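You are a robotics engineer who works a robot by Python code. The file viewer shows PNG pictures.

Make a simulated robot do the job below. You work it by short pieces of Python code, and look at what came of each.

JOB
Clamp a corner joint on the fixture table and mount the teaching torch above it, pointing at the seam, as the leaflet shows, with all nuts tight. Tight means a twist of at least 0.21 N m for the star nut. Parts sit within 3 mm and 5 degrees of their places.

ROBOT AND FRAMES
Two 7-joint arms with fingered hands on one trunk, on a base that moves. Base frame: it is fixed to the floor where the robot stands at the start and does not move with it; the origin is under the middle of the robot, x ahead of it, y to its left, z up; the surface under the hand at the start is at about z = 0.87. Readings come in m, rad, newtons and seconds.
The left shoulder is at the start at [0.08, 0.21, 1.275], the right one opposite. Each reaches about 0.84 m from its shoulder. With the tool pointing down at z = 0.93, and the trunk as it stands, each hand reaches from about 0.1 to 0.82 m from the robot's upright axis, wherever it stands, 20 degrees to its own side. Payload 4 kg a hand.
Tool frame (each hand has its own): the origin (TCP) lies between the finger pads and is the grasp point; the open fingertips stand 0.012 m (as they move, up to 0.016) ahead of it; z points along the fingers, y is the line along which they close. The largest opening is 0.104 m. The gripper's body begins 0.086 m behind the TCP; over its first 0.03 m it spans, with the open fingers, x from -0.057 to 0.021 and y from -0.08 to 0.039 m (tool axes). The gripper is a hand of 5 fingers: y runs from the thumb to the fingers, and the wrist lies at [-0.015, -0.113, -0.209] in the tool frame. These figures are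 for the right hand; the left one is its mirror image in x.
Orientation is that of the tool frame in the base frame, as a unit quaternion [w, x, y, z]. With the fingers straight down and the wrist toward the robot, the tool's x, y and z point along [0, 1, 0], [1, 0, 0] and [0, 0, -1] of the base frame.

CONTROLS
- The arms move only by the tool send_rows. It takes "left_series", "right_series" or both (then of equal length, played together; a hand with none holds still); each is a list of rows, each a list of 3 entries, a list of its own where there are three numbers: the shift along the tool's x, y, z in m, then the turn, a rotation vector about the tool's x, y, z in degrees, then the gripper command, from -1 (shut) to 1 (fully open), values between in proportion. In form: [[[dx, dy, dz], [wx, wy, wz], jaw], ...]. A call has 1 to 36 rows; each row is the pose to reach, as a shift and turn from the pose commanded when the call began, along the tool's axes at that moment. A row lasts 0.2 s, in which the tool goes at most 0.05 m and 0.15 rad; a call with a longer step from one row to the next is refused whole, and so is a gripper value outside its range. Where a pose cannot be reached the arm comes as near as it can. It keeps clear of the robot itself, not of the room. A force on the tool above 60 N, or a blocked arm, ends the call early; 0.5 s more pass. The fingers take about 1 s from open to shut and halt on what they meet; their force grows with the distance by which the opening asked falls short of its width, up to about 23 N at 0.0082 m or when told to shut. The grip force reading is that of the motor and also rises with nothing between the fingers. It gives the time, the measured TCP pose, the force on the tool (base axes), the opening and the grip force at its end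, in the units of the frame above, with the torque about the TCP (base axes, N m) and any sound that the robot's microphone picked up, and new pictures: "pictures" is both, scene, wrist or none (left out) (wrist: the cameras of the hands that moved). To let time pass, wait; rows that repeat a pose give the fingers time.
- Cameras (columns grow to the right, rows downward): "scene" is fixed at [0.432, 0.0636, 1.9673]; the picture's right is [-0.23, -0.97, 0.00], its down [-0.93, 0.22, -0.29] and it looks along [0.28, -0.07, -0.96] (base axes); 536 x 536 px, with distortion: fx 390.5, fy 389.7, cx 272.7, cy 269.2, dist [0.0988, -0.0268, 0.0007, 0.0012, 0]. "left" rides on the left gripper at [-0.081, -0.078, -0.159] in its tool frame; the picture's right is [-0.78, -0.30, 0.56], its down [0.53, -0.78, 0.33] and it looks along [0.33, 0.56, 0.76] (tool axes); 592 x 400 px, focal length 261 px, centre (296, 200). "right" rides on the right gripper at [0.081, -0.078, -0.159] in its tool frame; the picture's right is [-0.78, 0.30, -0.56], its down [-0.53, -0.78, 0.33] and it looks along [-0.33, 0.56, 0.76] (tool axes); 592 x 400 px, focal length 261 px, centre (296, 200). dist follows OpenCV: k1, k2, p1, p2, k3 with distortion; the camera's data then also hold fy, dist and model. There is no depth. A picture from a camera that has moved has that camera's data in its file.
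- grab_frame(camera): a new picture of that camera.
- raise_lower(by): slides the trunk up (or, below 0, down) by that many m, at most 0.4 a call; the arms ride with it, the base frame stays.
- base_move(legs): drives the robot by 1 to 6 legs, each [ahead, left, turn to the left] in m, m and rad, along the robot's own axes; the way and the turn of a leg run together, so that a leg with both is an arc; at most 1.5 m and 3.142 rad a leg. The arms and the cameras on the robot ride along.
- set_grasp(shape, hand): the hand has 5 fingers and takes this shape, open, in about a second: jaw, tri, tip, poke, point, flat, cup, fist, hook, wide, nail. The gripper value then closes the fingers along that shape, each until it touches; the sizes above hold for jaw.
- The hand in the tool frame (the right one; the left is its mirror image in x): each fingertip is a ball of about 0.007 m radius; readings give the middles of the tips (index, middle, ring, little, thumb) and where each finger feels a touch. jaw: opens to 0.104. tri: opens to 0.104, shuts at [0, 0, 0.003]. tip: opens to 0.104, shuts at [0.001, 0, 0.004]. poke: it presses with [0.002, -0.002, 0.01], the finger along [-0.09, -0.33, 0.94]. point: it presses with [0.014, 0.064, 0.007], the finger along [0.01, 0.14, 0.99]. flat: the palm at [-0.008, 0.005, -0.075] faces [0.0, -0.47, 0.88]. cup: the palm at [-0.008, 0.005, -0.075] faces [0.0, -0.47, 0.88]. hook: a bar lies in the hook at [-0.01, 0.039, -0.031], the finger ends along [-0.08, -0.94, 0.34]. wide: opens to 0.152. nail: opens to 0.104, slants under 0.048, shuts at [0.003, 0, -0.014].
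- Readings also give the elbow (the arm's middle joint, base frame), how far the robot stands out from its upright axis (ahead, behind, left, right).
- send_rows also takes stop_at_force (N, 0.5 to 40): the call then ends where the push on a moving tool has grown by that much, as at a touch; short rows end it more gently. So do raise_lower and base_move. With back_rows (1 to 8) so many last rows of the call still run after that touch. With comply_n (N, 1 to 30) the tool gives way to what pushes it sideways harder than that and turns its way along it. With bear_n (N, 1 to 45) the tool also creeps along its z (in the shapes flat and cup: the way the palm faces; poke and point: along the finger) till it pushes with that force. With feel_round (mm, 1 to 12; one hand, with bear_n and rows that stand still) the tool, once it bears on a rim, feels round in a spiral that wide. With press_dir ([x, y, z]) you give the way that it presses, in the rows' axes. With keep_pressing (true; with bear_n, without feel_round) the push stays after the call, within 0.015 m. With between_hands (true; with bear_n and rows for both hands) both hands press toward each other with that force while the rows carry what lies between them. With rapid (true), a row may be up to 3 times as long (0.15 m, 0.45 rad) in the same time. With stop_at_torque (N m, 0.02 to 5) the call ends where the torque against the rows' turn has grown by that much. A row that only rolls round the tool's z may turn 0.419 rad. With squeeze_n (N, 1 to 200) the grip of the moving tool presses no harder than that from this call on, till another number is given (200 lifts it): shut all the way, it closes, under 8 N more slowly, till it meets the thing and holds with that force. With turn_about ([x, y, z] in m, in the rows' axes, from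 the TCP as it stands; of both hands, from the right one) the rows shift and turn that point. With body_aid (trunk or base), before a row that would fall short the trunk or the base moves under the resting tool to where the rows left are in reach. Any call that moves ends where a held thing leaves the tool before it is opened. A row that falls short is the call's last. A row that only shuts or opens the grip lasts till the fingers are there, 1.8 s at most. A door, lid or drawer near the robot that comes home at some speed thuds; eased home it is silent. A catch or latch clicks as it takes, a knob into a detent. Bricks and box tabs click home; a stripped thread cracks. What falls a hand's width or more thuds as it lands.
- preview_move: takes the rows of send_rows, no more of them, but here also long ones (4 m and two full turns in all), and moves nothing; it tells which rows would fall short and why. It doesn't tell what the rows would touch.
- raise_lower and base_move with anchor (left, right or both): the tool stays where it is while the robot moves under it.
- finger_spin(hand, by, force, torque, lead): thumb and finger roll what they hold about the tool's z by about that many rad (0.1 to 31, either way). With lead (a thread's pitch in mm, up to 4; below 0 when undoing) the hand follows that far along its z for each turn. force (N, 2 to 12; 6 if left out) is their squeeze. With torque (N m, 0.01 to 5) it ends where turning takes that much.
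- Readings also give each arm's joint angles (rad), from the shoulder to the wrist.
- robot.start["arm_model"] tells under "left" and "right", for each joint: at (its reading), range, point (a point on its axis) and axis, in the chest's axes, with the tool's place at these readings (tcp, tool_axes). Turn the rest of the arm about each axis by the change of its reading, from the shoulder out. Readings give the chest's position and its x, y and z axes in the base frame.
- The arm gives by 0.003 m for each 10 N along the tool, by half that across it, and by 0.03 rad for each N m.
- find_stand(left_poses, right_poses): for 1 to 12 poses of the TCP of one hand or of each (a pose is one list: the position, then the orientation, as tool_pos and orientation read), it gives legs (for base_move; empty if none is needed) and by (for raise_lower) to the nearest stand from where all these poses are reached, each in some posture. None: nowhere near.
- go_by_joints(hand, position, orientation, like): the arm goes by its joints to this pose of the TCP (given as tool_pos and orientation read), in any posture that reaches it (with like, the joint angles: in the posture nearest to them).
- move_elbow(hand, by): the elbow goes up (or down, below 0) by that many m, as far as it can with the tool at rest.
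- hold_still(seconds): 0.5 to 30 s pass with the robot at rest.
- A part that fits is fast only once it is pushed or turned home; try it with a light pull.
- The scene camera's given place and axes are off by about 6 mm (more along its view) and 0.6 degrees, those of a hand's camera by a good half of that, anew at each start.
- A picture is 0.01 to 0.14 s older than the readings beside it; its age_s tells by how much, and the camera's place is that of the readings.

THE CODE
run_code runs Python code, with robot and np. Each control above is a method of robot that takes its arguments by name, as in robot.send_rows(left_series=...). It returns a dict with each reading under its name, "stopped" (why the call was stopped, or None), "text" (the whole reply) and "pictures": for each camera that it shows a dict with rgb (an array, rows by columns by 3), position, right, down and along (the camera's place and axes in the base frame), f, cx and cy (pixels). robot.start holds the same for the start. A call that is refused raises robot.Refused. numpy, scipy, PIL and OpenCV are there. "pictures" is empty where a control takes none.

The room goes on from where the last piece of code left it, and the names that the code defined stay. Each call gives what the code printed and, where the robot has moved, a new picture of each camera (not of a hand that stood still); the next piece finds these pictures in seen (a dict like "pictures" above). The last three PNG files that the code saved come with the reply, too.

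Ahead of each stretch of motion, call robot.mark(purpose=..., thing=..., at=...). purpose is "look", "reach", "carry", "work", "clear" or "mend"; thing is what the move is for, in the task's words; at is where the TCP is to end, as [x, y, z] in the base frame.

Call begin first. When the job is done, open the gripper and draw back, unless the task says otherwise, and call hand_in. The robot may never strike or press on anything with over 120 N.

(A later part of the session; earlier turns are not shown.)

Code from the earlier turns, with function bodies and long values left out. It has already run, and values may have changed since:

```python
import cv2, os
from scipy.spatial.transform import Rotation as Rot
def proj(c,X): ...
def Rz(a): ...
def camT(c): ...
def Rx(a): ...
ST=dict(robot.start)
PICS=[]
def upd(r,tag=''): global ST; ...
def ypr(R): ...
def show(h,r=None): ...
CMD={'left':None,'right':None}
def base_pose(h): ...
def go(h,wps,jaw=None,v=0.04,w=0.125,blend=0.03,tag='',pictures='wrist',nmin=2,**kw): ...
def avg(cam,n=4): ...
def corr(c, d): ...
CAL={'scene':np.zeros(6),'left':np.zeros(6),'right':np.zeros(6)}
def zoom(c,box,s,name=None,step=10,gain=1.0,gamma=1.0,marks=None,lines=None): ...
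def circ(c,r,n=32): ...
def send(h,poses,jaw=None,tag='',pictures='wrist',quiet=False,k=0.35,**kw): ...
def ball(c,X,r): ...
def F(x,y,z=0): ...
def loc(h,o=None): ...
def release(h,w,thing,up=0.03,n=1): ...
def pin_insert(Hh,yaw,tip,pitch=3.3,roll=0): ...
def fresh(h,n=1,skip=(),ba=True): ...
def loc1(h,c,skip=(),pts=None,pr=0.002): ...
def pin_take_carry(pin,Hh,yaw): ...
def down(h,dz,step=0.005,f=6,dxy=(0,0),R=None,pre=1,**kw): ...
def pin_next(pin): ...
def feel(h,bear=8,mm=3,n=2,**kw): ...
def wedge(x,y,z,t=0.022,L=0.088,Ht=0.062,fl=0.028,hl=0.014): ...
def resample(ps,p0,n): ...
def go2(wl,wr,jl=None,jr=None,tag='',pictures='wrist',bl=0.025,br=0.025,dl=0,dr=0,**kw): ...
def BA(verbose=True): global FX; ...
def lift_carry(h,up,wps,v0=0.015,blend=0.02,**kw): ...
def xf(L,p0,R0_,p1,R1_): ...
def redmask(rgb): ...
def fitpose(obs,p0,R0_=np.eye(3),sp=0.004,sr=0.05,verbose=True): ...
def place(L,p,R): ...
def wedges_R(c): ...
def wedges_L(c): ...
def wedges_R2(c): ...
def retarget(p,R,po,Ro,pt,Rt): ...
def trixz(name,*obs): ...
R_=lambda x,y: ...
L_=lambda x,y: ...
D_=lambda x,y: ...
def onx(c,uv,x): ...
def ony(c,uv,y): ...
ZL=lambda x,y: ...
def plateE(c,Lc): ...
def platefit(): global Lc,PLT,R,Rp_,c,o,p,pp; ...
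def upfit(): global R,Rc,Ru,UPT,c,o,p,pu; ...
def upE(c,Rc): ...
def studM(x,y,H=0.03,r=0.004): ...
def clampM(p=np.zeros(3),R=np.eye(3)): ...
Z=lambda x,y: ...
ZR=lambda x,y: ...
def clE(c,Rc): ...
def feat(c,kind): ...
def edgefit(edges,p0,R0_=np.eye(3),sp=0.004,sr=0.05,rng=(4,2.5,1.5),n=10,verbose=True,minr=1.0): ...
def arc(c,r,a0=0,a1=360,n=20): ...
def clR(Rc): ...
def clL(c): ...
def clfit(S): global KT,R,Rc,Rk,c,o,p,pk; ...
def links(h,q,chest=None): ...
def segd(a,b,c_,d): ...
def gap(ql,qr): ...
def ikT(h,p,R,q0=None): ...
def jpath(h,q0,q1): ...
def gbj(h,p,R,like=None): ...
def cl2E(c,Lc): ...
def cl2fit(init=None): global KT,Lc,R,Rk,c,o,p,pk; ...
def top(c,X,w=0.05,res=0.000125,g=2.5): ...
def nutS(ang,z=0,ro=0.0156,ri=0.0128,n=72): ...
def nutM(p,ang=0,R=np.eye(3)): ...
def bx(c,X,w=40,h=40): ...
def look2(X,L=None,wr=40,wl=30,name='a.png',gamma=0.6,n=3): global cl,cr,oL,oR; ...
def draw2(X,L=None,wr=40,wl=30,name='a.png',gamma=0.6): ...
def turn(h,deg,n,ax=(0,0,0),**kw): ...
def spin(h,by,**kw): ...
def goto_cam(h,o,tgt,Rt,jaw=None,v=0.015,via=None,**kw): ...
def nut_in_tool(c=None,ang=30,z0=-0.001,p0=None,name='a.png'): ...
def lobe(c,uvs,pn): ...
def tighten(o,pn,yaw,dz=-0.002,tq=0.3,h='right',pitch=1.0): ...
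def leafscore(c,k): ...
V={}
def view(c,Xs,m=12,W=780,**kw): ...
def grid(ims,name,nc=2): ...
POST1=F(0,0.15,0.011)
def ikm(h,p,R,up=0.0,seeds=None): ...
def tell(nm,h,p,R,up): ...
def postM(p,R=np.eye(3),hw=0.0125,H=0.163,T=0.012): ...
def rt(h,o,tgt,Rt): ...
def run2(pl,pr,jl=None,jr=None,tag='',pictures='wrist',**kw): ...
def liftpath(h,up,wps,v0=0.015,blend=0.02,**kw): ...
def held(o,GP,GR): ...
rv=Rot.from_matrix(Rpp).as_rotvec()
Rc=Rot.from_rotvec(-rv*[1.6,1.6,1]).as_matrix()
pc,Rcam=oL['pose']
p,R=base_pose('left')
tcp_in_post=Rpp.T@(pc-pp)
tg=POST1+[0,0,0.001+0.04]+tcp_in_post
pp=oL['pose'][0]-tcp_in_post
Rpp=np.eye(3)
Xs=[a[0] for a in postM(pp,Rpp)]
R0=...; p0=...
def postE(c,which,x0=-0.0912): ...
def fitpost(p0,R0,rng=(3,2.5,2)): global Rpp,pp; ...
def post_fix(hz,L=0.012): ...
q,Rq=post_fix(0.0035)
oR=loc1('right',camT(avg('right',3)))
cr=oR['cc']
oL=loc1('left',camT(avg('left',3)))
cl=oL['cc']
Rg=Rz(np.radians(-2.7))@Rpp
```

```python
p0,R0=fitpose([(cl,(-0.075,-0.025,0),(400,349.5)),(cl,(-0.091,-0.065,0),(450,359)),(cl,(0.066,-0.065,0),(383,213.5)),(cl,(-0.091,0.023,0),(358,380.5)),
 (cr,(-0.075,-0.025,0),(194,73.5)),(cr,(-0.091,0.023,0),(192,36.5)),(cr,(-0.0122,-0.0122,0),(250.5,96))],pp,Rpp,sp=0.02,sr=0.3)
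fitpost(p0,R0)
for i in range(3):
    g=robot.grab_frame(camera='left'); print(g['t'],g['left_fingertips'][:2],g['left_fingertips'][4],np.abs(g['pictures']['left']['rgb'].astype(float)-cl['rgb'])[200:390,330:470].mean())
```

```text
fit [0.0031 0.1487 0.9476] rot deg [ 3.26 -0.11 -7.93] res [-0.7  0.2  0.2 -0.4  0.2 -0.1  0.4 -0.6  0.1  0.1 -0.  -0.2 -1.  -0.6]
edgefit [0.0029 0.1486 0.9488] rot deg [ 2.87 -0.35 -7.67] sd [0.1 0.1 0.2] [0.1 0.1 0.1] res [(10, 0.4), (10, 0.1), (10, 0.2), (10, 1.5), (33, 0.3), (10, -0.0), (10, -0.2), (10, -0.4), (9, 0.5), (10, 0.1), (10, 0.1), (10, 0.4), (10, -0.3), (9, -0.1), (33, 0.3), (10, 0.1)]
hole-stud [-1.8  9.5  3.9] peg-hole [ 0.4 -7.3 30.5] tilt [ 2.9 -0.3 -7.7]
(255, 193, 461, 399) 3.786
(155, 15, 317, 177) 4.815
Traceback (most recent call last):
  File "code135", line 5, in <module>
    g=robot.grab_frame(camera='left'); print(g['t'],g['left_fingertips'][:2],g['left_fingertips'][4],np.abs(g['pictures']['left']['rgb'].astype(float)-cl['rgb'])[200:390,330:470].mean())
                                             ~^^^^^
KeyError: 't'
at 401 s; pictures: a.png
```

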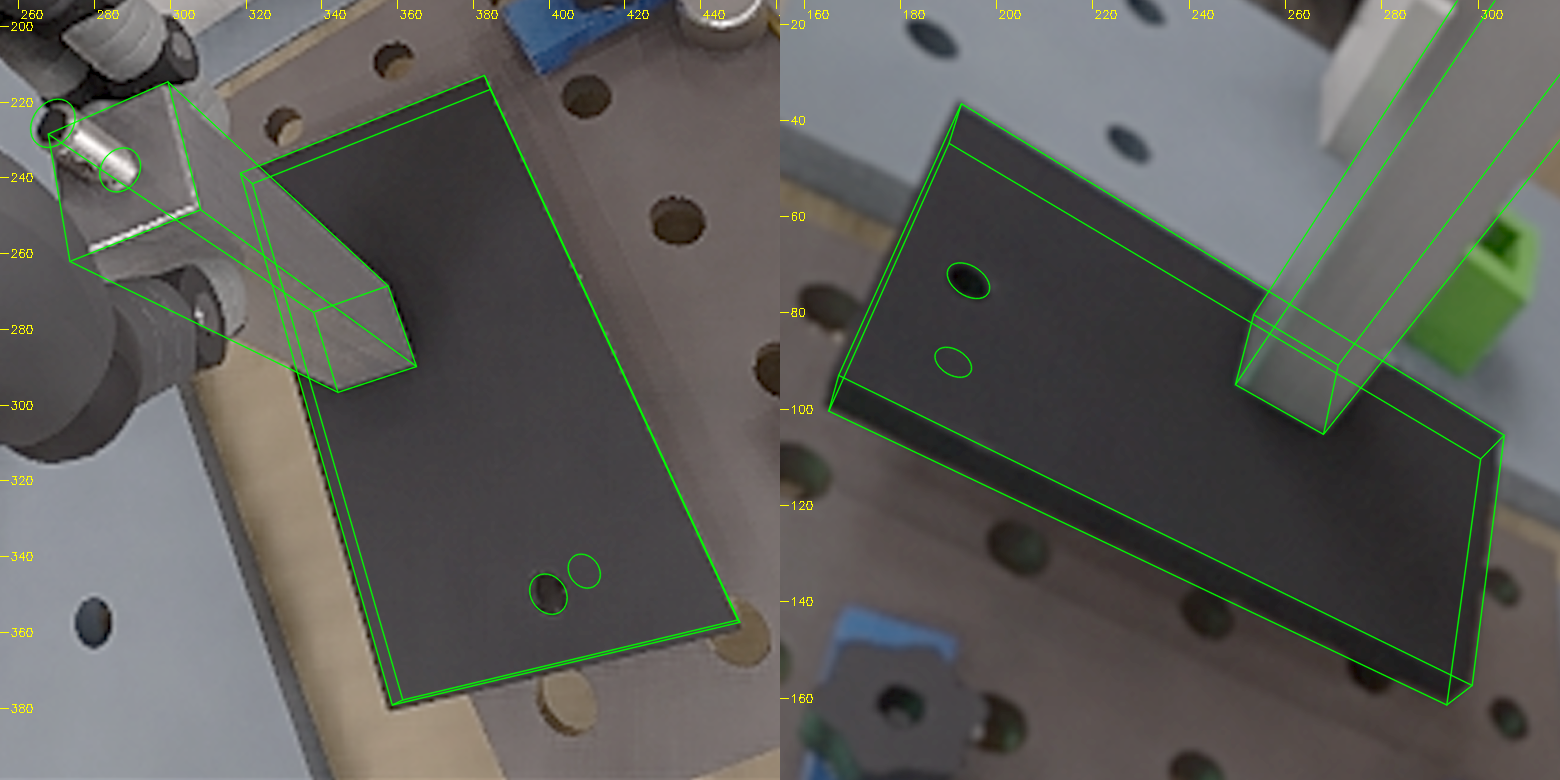

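```python
print(ST['left_fingertips'])
r=upd(robot.hold_still(seconds=1.0)); show('left'); print(ST['left_fingertips'])
def relook(rng=(6,4,3,2)):
    global oR,oL,cr,cl
    oR=loc1('right',camT(avg('right',2))); cr=oR['cc']; oL=loc1('left',camT(avg('left',2))); cl=oL['cc']
relook(); fitpost(pp,Rpp,rng=(6,4,3,2))
```

```text
[[-0.009, 0.0158, 0.0038], [0.0079, 0.0179, 0.0048], [0.0252, -0.0037, -0.0664], [0.0373, -0.0062, -0.0708], [0.0022, -0.018, 0.0015]]
t401.9 left p [0.0023 0.1423 1.0891] ypr [-2.6  1.8 -6.5] F [ 0.8 -0.2 -7.5] M [ 0.06 -0.07  0.01] w 0.0183 gf 23.3 q [ 0.89  0.52 -1.16  2.13  0.34 -1.61  0.52] stop: None
    left_mean force: [-0.3, -0.14, -7.66] | left_touch: [[-0.009, 0.0125, 0.0036], [0.0098, 0.0136, 0.0031], -, -, [0.0012, -0.0122, 0.0028]] | right_mean force: [-0.07, 0.0, -0.13] | right_touch: [[0.0004, 0.0135, 0.0032], -, -, -, [-0.0012, -0.0158, 0.0032]]
[[-0.009, 0.0158, 0.0038], [0.0104, 0.0167, 0.0031], [0.0252, -0.0037, -0.0664], [0.0373, -0.0062, -0.0708], [0.0004, -0.0181, 0.0025]]
  loc1 n=10 [-0.002  -0.0601  1.0162] [67.98  1.22  0.13] d [ 0.1 -0.9  0.7 -0.7  0.2 -0.1]
  loc1 n=7 [0.0026 0.1418 1.0878] [-2.63  1.66 -6.47] d [-0.8 -0.7  0.9 -0.4  0.5  0.1]
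edgefit [0.0024 0.1491 0.9489] rot deg [ 2.98 -0.07 -4.99] sd [0.1 0.1 0.2] [0.1 0.1 0.1] res [(10, 0.5), (10, -0.1), (10, 0.2), (10, 1.7), (33, 0.5), (10, 0.1), (10, -0.2), (10, -0.3), (10, 0.4), (10, 0.1), (10, 0.1), (9, 0.3), (9, -0.2), (9, -0.1), (33, 0.3), (10, 0.1)]
hole-stud [-1.5  6.4  4.3] peg-hole [ 0.1 -4.4 30.5] tilt [ 3.  -0.1 -5. ]
(255, 192, 464, 401) 3.732
(156, 16, 315, 175) 4.906
at 402 s; pictures: scene, a.png
```

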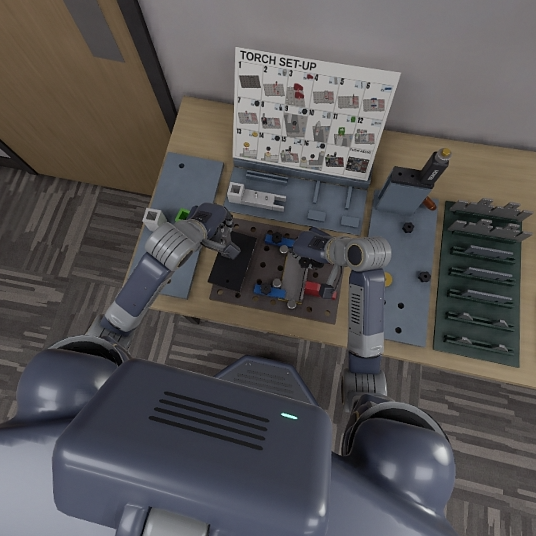

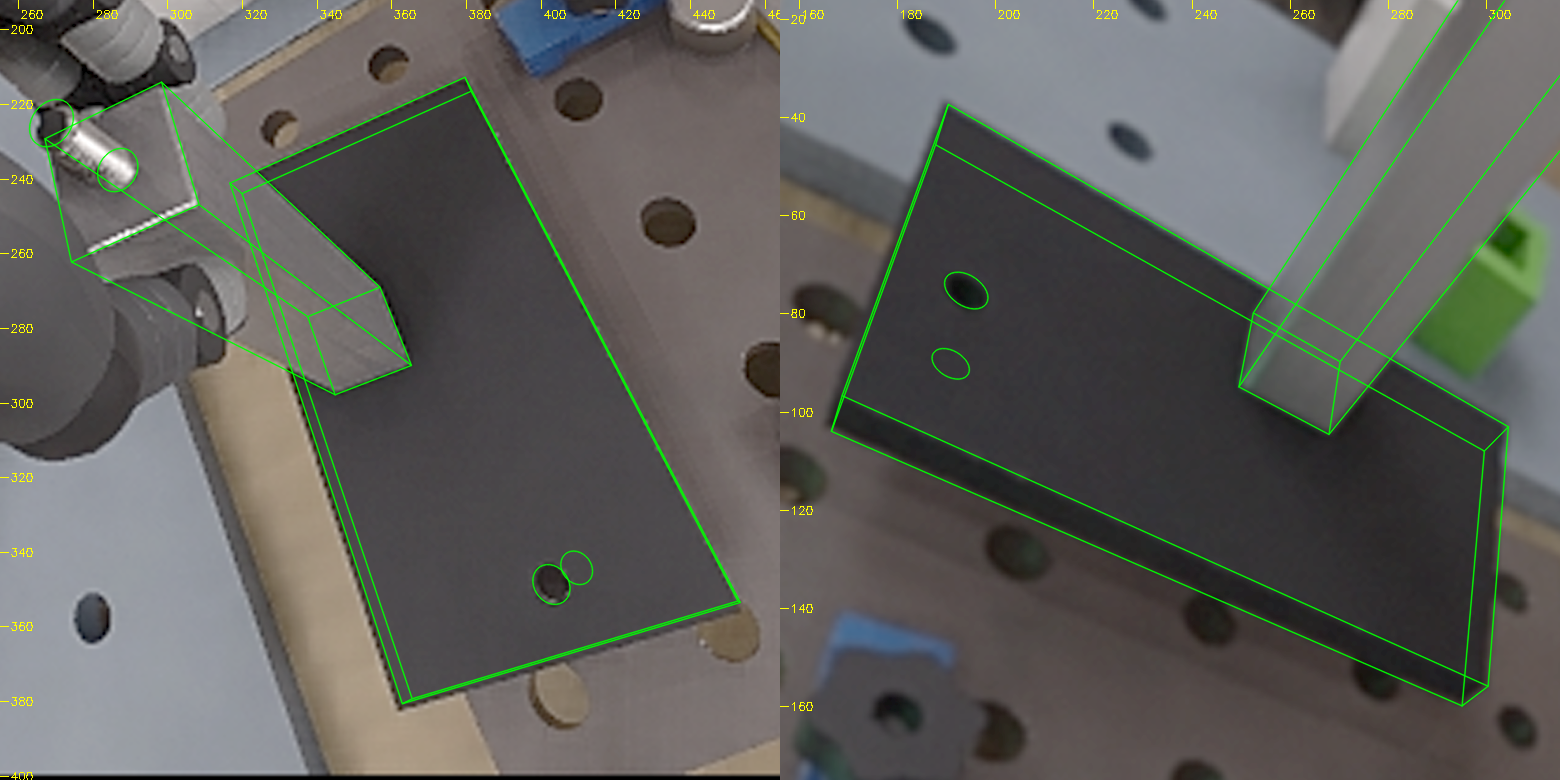

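```python
def quickyaw():
    global pp,Rpp
    c=dict(cl); c['rgb']=avg('left',1)['rgb']; c2=dict(cr); c2['rgb']=avg('right',1)['rgb']
    best=None
    for dy in (-6,-3,0,3,6):
        p_,R_=edgefit(postE(c,'bx0 by0 vh+- r-y r-x')+postE(c2,'ly0 bx0 by1 bx1 v+- v-+'),pp,Rz(np.radians(dy))@Rpp,sp=0.003,sr=[0.01,0.01,0.1],rng=(4,3,2),verbose=False)
        g=cv2.cvtColor(c2['rgb'],cv2.COLOR_RGB2GRAY); u=proj(c2,p_+R_@[-0.075,-0.025,0]); v=float(cv2.getRectSubPix(g,(3,3),(float(u[0]),float(u[1]))).mean())
        if best is None or v<best[0]: best=(v,p_,R_)
    pp,Rpp=best[1:]; print(ST['t'],best[0],pp,np.round(Rot.from_matrix(Rpp).as_rotvec(degrees=True),1))
for i in range(8):
    upd(robot.hold_still(seconds=0.5)); quickyaw()
```

```text
402.4 3.7777777777777777 [0.0023 0.1491 0.9489] [ 2.9  0.1 -5. ]
402.9 4.888888888888889 [0.0016 0.1479 0.9489] [ 2.7  0.2 -3.4]
403.4 5.333333333333333 [0.0016 0.1476 0.949 ] [ 2.6  0.2 -3.3]
403.9 4.444444444444445 [0.0016 0.1476 0.9487] [ 2.6  0.2 -3.4]
404.5 5.555555555555555 [0.0016 0.1475 0.9488] [ 2.6  0.3 -3.4]
405.0 5.555555555555555 [0.0016 0.1474 0.9488] [ 2.5  0.2 -3.4]
405.5 4.555555555555555 [0.0016 0.1473 0.9488] [ 2.5  0.2 -3.4]
406.0 4.777777777777778 [0.0016 0.1473 0.9488] [ 2.5  0.2 -3.4]
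at 406 s; pictures: scene
```

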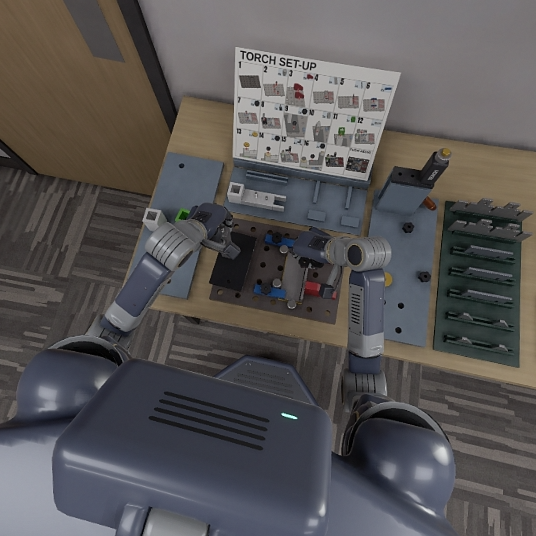

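```python
relook(); fitpost(pp,Rpp)
q,Rq=post_fix(0.002)
r=go('left',[(q,Rq)],v=0.002,w=0.012,nmin=5,pictures='none')
D=Rq@oL['pose'][1].T; pp=pp+(q-CMD['left'])*0
relook(); Rpp=Rz(np.radians(3.0))@Rpp; pp=F(-0.075,0.125,0.027)-Rpp@[-0.075,-0.025,-0.012]
quickyaw(); fitpost(pp,Rpp)
```

```text
loc1 n=11 [-0.0021 -0.06    1.0161] [67.98  1.21  0.08] d [-0.1 -1.1  0.8 -0.2 -0.2  0.4]
  loc1 n=7 [0.0026 0.1418 1.0878] [-2.63  1.66 -6.45] d [-0.8 -0.6  0.9 -0.3  0.4  0.1]
edgefit [0.0015 0.1474 0.9487] rot deg [ 2.7  -0.06 -3.21] sd [0.1 0.1 0.2] [0.1 0.1 0.1] res [(10, 0.3), (10, -0.1), (10, 0.3), (10, 1.6), (33, 0.5), (10, 0.1), (10, -0.2), (10, -0.4), (9, 0.3), (10, 0.1), (10, 0.1), (10, 0.1), (10, -0.3), (9, -0.1), (33, 0.3), (10, 0.1)]
hole-stud [-1.8  2.3  4.1] peg-hole [-0.7 -4.6 30.3] tilt [ 2.7 -0.1 -3.2]
(256, 191, 468, 403) 3.679
(156, 18, 314, 176) 4.937
dyaw 2.90513330935046 dp [ 0.001   0.0016 -0.0021]
t407.8 left p [0.0032 0.1429 1.0854] ypr [ 0.1  1.9 -6.5] F [ 0.3 -0.2 -7.9] M [ 0.05 -0.08 -0.02] w 0.0175 gf 22.8 q [ 0.89  0.51 -1.18  2.13  0.29 -1.62  0.58] stop: None
    left_touch: [[-0.0089, 0.0129, 0.0034], [0.0087, 0.012, 0.0033], -, -, [-0.0007, -0.0131, 0.0028]] | right_touch: [[0.0013, 0.0144, 0.0043], -, -, -, [-0.0003, -0.0163, 0.0026]] | left joints allow a turn about the tool's z of: [3.84, -0.524]
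    meas-cmd mm [-0.1 -0.7 -0.2]  fk-cmd [-4.3 -0.2  0.7]
Traceback (most recent call last):
  File "code138", line 4, in <module>
    D=Rq@oL['pose'][1].T; pp=pp+(q-CMD['left'])*0
                                 ~^~~~~~~~~~~~
ValueError: setting an array element with a sequence. The requested array has an inhomogeneous shape after 2 dimensions. The detected shape was (2, 3) + inhomogeneous part.
at 408 s; pictures: scene, a.png
```

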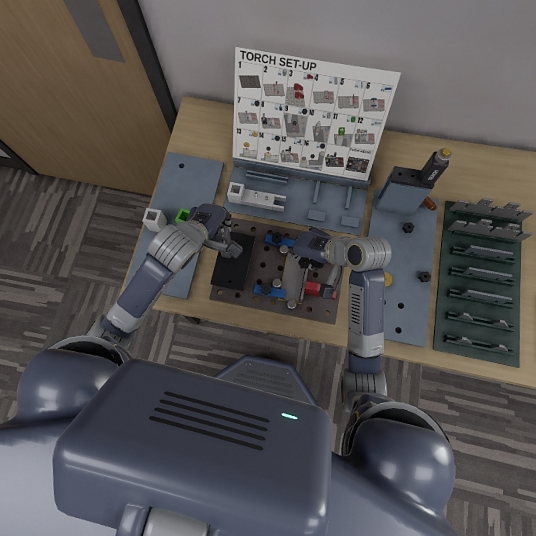

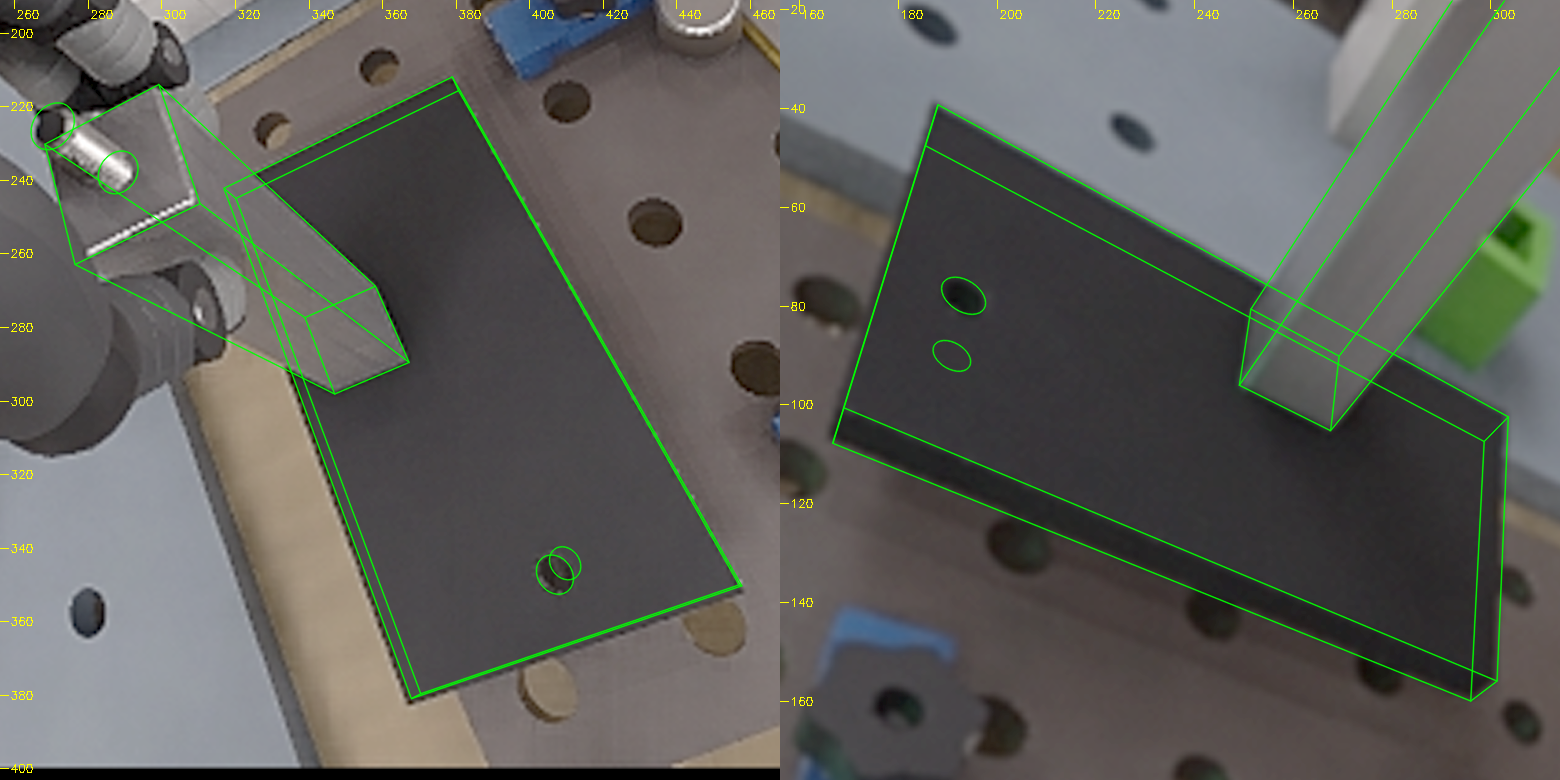

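```python
relook(); Rpp=Rz(np.radians(3.0))@Rpp; pp=F(-0.075,0.125,0.027)-Rpp@[-0.075,-0.025,-0.012]
quickyaw(); fitpost(pp,Rpp)
zoom(cl,bx(cl,F(-0.075,0.125,0.03),15,15),25,name='b.png',gamma=0.6,lines=[circ(F(-0.075,0.125,0.025),0.004)]);
```

```text
loc1 n=9 [-0.0021 -0.0602  1.0161] [67.96  1.21  0.12] d [-0.  -1.   0.5 -0.2 -0.1 -0. ]
  loc1 n=7 [0.003  0.1435 1.0849] [ 0.37  1.83 -6.44] d [-0.8  0.7 -0.7  0.2  0.3 -0. ]
407.8 4.222222222222222 [0.0016 0.1491 0.9462] [ 2.5  0.4 -0.2]
edgefit [0.0016 0.1492 0.9462] rot deg [2.79 0.14 0.02] sd [0.1 0.1 0.2] [0.1 0.1 0.1] res [(10, 0.4), (10, -0.0), (10, 0.4), (10, 1.5), (33, 0.3), (10, 0.0), (10, -0.3), (10, -0.3), (10, 0.3), (10, 0.1), (10, 0.1), (9, 0.3), (10, -0.1), (10, -0.1), (33, 0.5), (10, 0.1)]
hole-stud [-0.5 -0.2  1.8] peg-hole [-0.5  0.  27.7] tilt [2.8 0.1 0. ]
(256, 191, 469, 404) 3.662
(159, 20, 313, 174) 5.065
at 408 s; pictures: a.png, b.png
```

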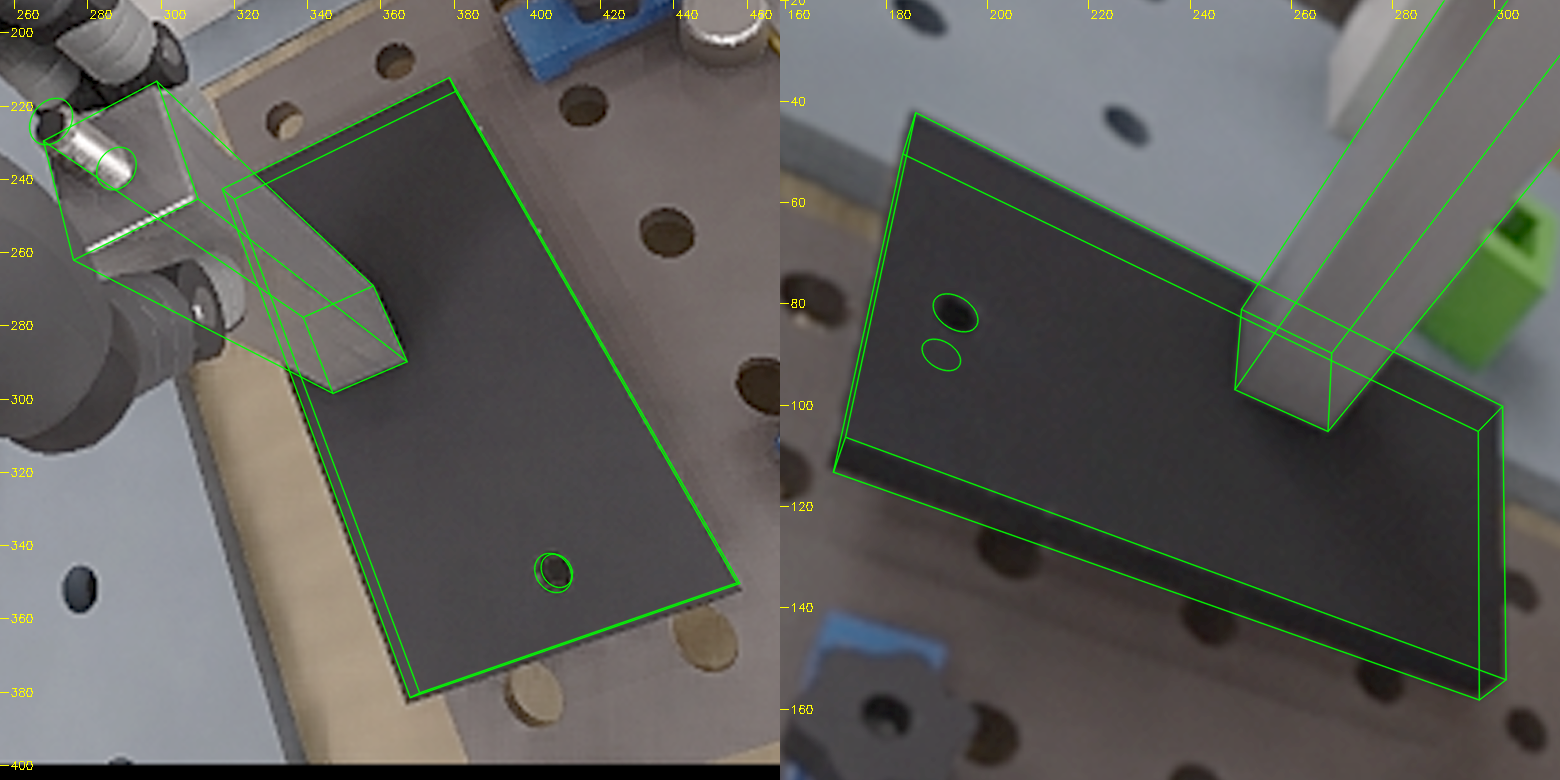

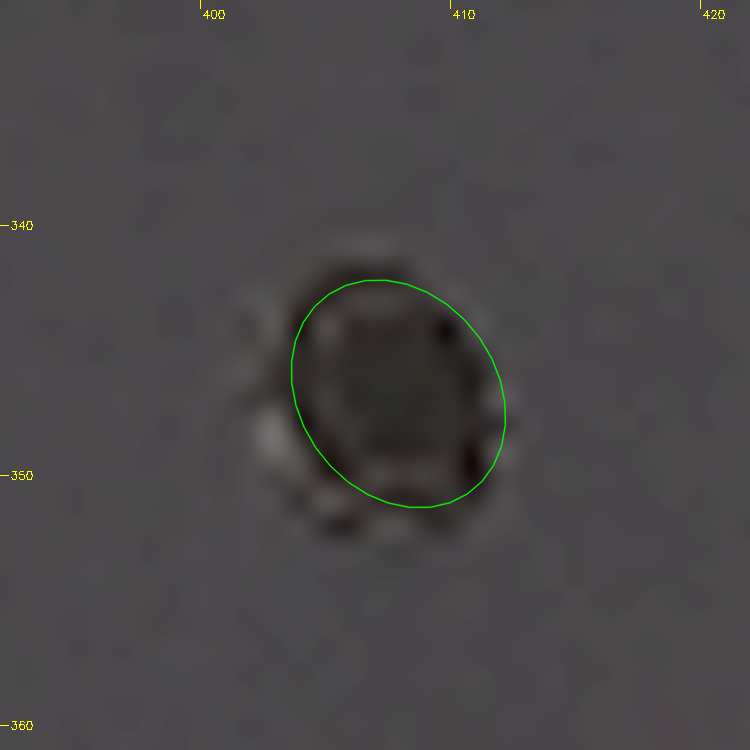

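```python
r=down('left',0.022,0.0032,3.5,dxy=(0.0004,0),pre=0,pictures='none')
z0=oL['pose'][0].copy(); relook(); pp=pp+(oL['pose'][0]-z0); quickyaw(); fitpost(pp,Rpp)
```

```text
t409.5 left p [0.0038 0.143  1.0635] ypr [ 0.2  1.8 -6.5] F [ 0.6  0.3 -7.7] M [ 0.1  -0.09  0.  ] w 0.0175 gf 22.5 q [ 0.95  0.42 -1.24  2.1   0.23 -1.54  0.52] stop: None
    left_touch: [[-0.0091, 0.0123, 0.0039], [0.009, 0.0126, 0.0043], -, -, [-0.0006, -0.013, 0.0029]] | right_touch: [[0.0012, 0.0138, 0.0041], -, -, -, [0.0001, -0.0158, 0.0031]] | left joints allow a turn about the tool's z of: [3.84, -0.698]
    meas-cmd mm [ 0.1 -0.4 -0. ]  fk-cmd [-4.2  0.2  0.9]
  loc1 n=9 [-0.0021 -0.0602  1.0163] [67.97  1.22  0.11] d [ 0.1 -1.   0.6 -0.4  0.  -0.1]
  loc1 n=8 [0.0036 0.143  1.0629] [ 0.25  1.75 -6.38] d [-1.   1.1 -0.2  0.7 -0.2 -0.1]
409.5 103.77777777777777 [0.0016 0.1484 0.9277] [ 2.2  1.3 -2.1]
edgefit [0.0021 0.1486 0.9263] rot deg [ 1.7   2.19 -0.7 ] sd [0.1 0.1 0.3] [0.2 0.2 0.1] res [(10, -0.3), (10, -0.4), (8, -0.0), (10, 0.1), (33, 0.3), (9, -0.1), (10, -0.3), (10, 0.2), (6, 0.0), (9, 0.5), (8, 1.6), (10, 0.2), (9, 0.9), (6, 0.8), (21, -0.2), (10, -1.0)]
hole-stud [ -0.7  -0.1 -15. ] peg-hole [-0.5 -1.4  6. ] tilt [ 1.7  2.2 -0.7]
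(247, 185, 468, 406) 3.529
(156, 34, 304, 182) 5.27
at 410 s; pictures: scene, left, a.png
```

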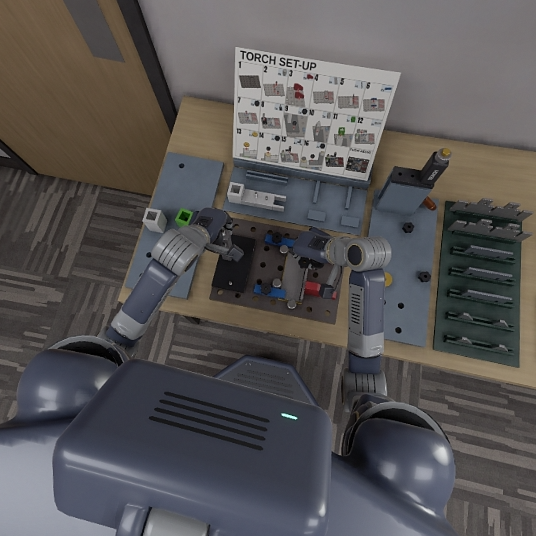

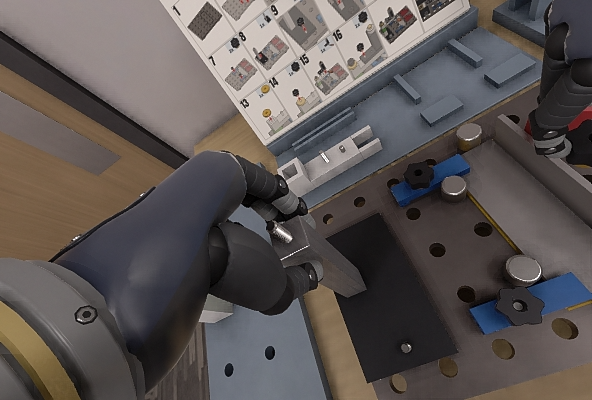

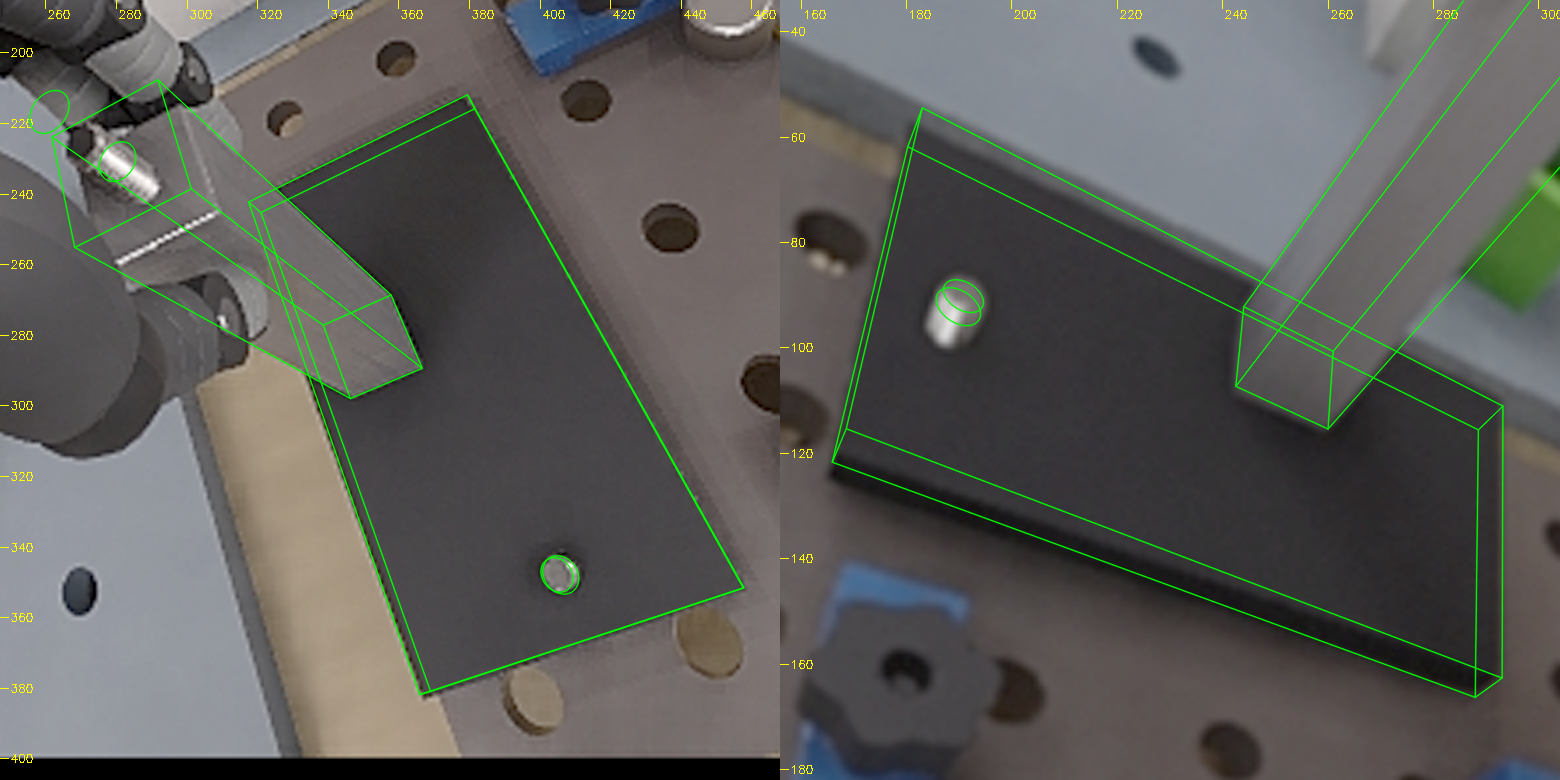

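```python
def fitpost2(p0,R0,rng=(3,2.5,2)):
    global pp,Rpp
    pp,Rpp=edgefit(postE(cl,'bx0 bx1 by0 vh+- r-y r-x t-y')+postE(cr,'ly0 bx0 by1 bx1 v+- v-+ r-y'),p0,R0,sp=0.004,rng=rng); print('post - place',np.round((pp-F(0,0.15,0.012))*1000,1))
fitpost2(np.array([0.0018,0.1488,0.9243]),Rx(np.radians(2.6)))
p,R=base_pose('left')
ps=[(p+[-0.0003,dy,-dz],R) for dy,dz in((0.001,0.002),(0.003,0.0035),(0.005,0.005),(0.0065,0.0065),(0.0068,0.008),(0.0068,0.0095),(0.0068,0.011))]
r=send('left',ps,stop_at_force=8,pictures='none')
relook(); fitpost2(F(0,0.15,0.012),np.eye(3),rng=(4,3,2))
L=postM(F(0,0.15,0.012)); Xs=[a[0] for a in L]
grid([view(cl,Xs,gamma=0.6,step=20,lines=L),view(cr,Xs[-14:-2],gamma=0.6,step=20,lines=L)],'a.png')
```

```text
edgefit [0.0022 0.1488 0.9245] rot deg [ 2.7   0.17 -0.45] sd [0.1 0.2 0.2] [0.1 0.1 0.2] res [(10, -0.0), (9, -0.1), (8, 0.2), (10, -0.0), (10, -0.2), (10, -0.3), (10, -0.0), (10, 0.0), (9, 0.3), (10, 0.1), (10, 0.3), (10, -0.0), (9, -0.1), (10, 0.1)]
post - place [ 0.  -1.1  6.1]
t411.4 left p [0.0031 0.1505 1.058 ] ypr [ 0.1  1.9 -6.5] F [ 0.   0.2 -6.1] M [ 0.02 -0.07  0.01] w 0.0179 gf 23.1 q [ 1.    0.4  -1.25  2.1   0.23 -1.52  0.48] stop: stopped in row 7 (left hand): the force on the tool changed by as much as was asked; the commanded pose now lies on the row's line, as far along as the tool got
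    left_touch: [[-0.0096, 0.0116, 0.004], [0.009, 0.0128, 0.0041], -, -, [0.0001, -0.012, 0.0037]] | right_touch: [[0.0011, 0.0141, 0.0039], -, -, -, [-0.0005, -0.0159, 0.0035]] | left joints allow a turn about the tool's z of: [3.84, -0.698] | stopped in row 7 (left hand): the force on the tool changed by as much as was asked; the commanded pose now lies on the row's line, as far along as the tool got
    meas-cmd mm [-0.3  0.4  5.5]  fk-cmd [-3.3  2.5  6.6]
  loc1 n=10 [-0.002  -0.06    1.0161] [67.99  1.22  0.09] d [ 0.  -1.   0.8 -0.6 -0.1  0.3]
  loc1 n=7 [0.0032 0.1503 1.0577] [ 0.32  1.89 -6.52] d [-0.4  0.6  1.5  0.8  0.5  0.7]
edgefit [0.002  0.1497 0.919 ] rot deg [-0.03  0.27 -0.65] sd [0.1 0.1 0.2] [0.1 0.1 0.1] res [(10, 0.2), (10, -0.3), (10, -0.0), (10, 0.1), (10, -0.0), (10, -0.3), (10, -0.1), (10, 0.0), (10, 0.1), (10, 0.0), (10, 0.3), (10, -0.2), (8, -0.1), (10, -0.1)]
post - place [-0.1 -0.2  0.6]
(252, 183, 475, 406) 3.498
(141, -23, 342, 178) 3.881
at 411 s; pictures: scene, left, a.png
```

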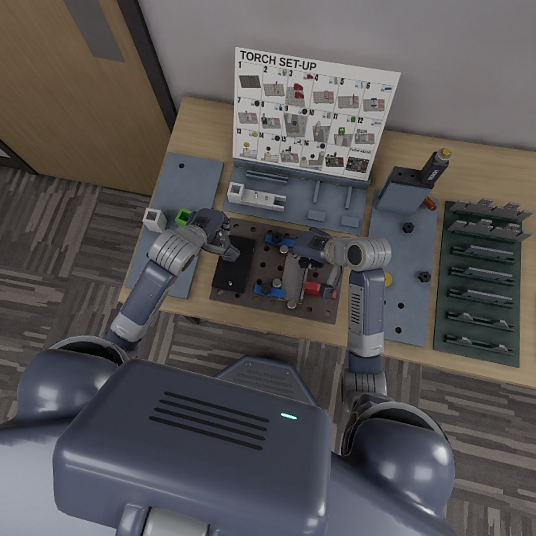

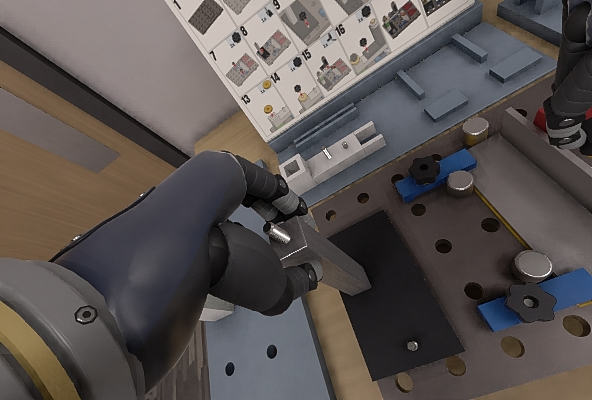

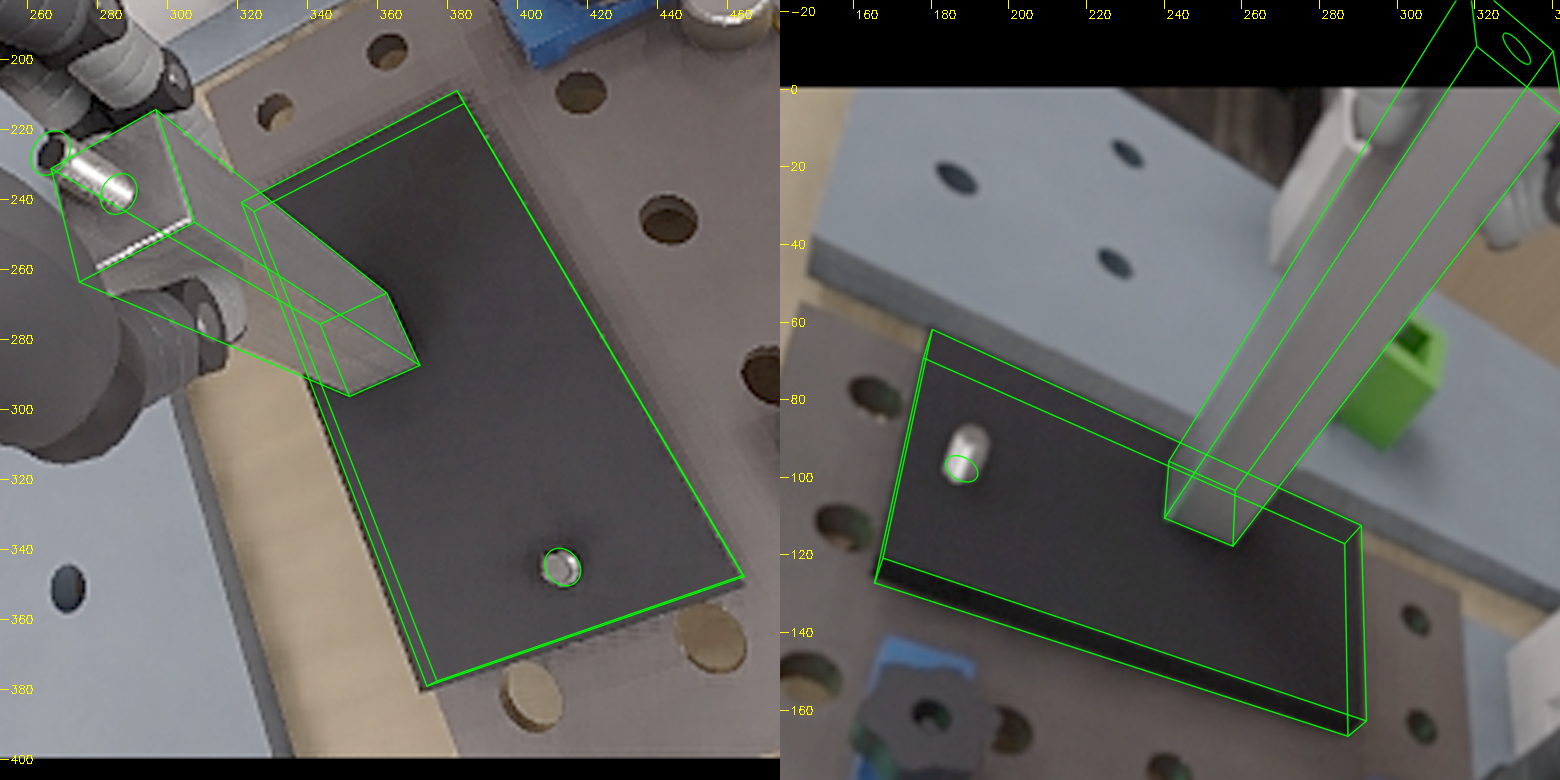

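```python
POSTP=pp.copy(); POSTR=Rpp.copy()
W0=np.array([0.073,0.384,0.94]); G0=np.array([0.098,0.301,0.92])
cs=corr(camT([c for c in PICS if c['cam']=='scene' and c['tag']=='avg'][-1]),CAL['scene'])
Xw=[W0+[0.03,0.03,0],W0-[0.03,0.03,0.07],W0+[0.03,-0.03,-0.07],W0+[-0.03,0.03,0]]; Xg=[G0+[0.03,0.03,0],G0-[0.03,0.03,0.05],G0+[0.03,-0.03,-0.05],G0+[-0.03,0.03,0]]
grid([view(V[140],Xw,m=4,W=520,gamma=0.9),view(V[3],Xw,m=4,W=520,gamma=0.9),view(cs,Xw,m=4,W=520,gamma=0.9),view(V['Lup'],Xg,m=4,W=520,gamma=0.8),view(V['Rup'],Xg,m=4,W=520,gamma=0.8),view(V[149],Xg,m=4,W=520,gamma=0.8)],'a.png',3)
for i,c in enumerate(PICS):
    if c['cam']=='left':
        cc=corr(camT(c),CAL['left']); u=proj(cc,W0)
        if (W0-cc['position'])@cc['along']>0.05 and 20<u[0]<570 and 20<u[1]<380: print(i,c['tag'],np.round(u),np.round(cc['position'],2))
```

```text
(264, -18, 351, 69) 5.977
(195, 129, 281, 215) 6.047
(133, 199, 174, 240) 12.683
(298, 306, 372, 380) 7.027
(194, 21, 262, 89) 7.647
(256, 296, 344, 384) 5.909
3 hover pin0 [218. 158.] [-0.17  0.23  1.11]
4  [168. 131.] [-0.17  0.23  1.05]
7 pin2 hover [209. 193.] [-0.11  0.23  1.08]
13 pin hover [262. 148.] [-0.11  0.31  1.08]
14 avg [262. 148.] [-0.11  0.31  1.08]
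17 pin hover [246. 110.] [-0.17  0.3   1.08]
18 pin hover [ 83. 298.] [-0.14 -0.08  1.1 ]
19 pin in [ 77. 299.] [-0.13 -0.08  1.09]
20  [ 64. 296.] [-0.14 -0.08  1.08]
165  [208. 300.] [-0.08  0.09  1.26]
167 avg [208. 300.] [-0.08  0.09  1.26]
169 avg [199. 310.] [-0.08  0.08  1.25]
171 avg [199. 310.] [-0.08  0.08  1.25]
172 avg [199. 310.] [-0.08  0.08  1.25]
174 avg [199. 310.] [-0.08  0.08  1.25]
176 avg [199. 310.] [-0.08  0.08  1.25]
178 avg [199. 310.] [-0.08  0.08  1.25]
180 avg [199. 310.] [-0.08  0.08  1.25]
182 avg [199. 310.] [-0.08  0.08  1.25]
184 avg [199. 310.] [-0.08  0.08  1.25]
186 avg [199. 310.] [-0.08  0.08  1.25]
189 avg [199. 310.] [-0.08  0.08  1.25]
191 avg [199. 302.] [-0.08  0.08  1.25]
192 avg [199. 302.] [-0.08  0.08  1.25]
195 avg [188. 302.] [-0.08  0.08  1.23]
196 avg [188. 302.] [-0.08  0.08  1.23]
199 avg [190. 298.] [-0.08  0.09  1.22]
at 411 s; pictures: a.png
```

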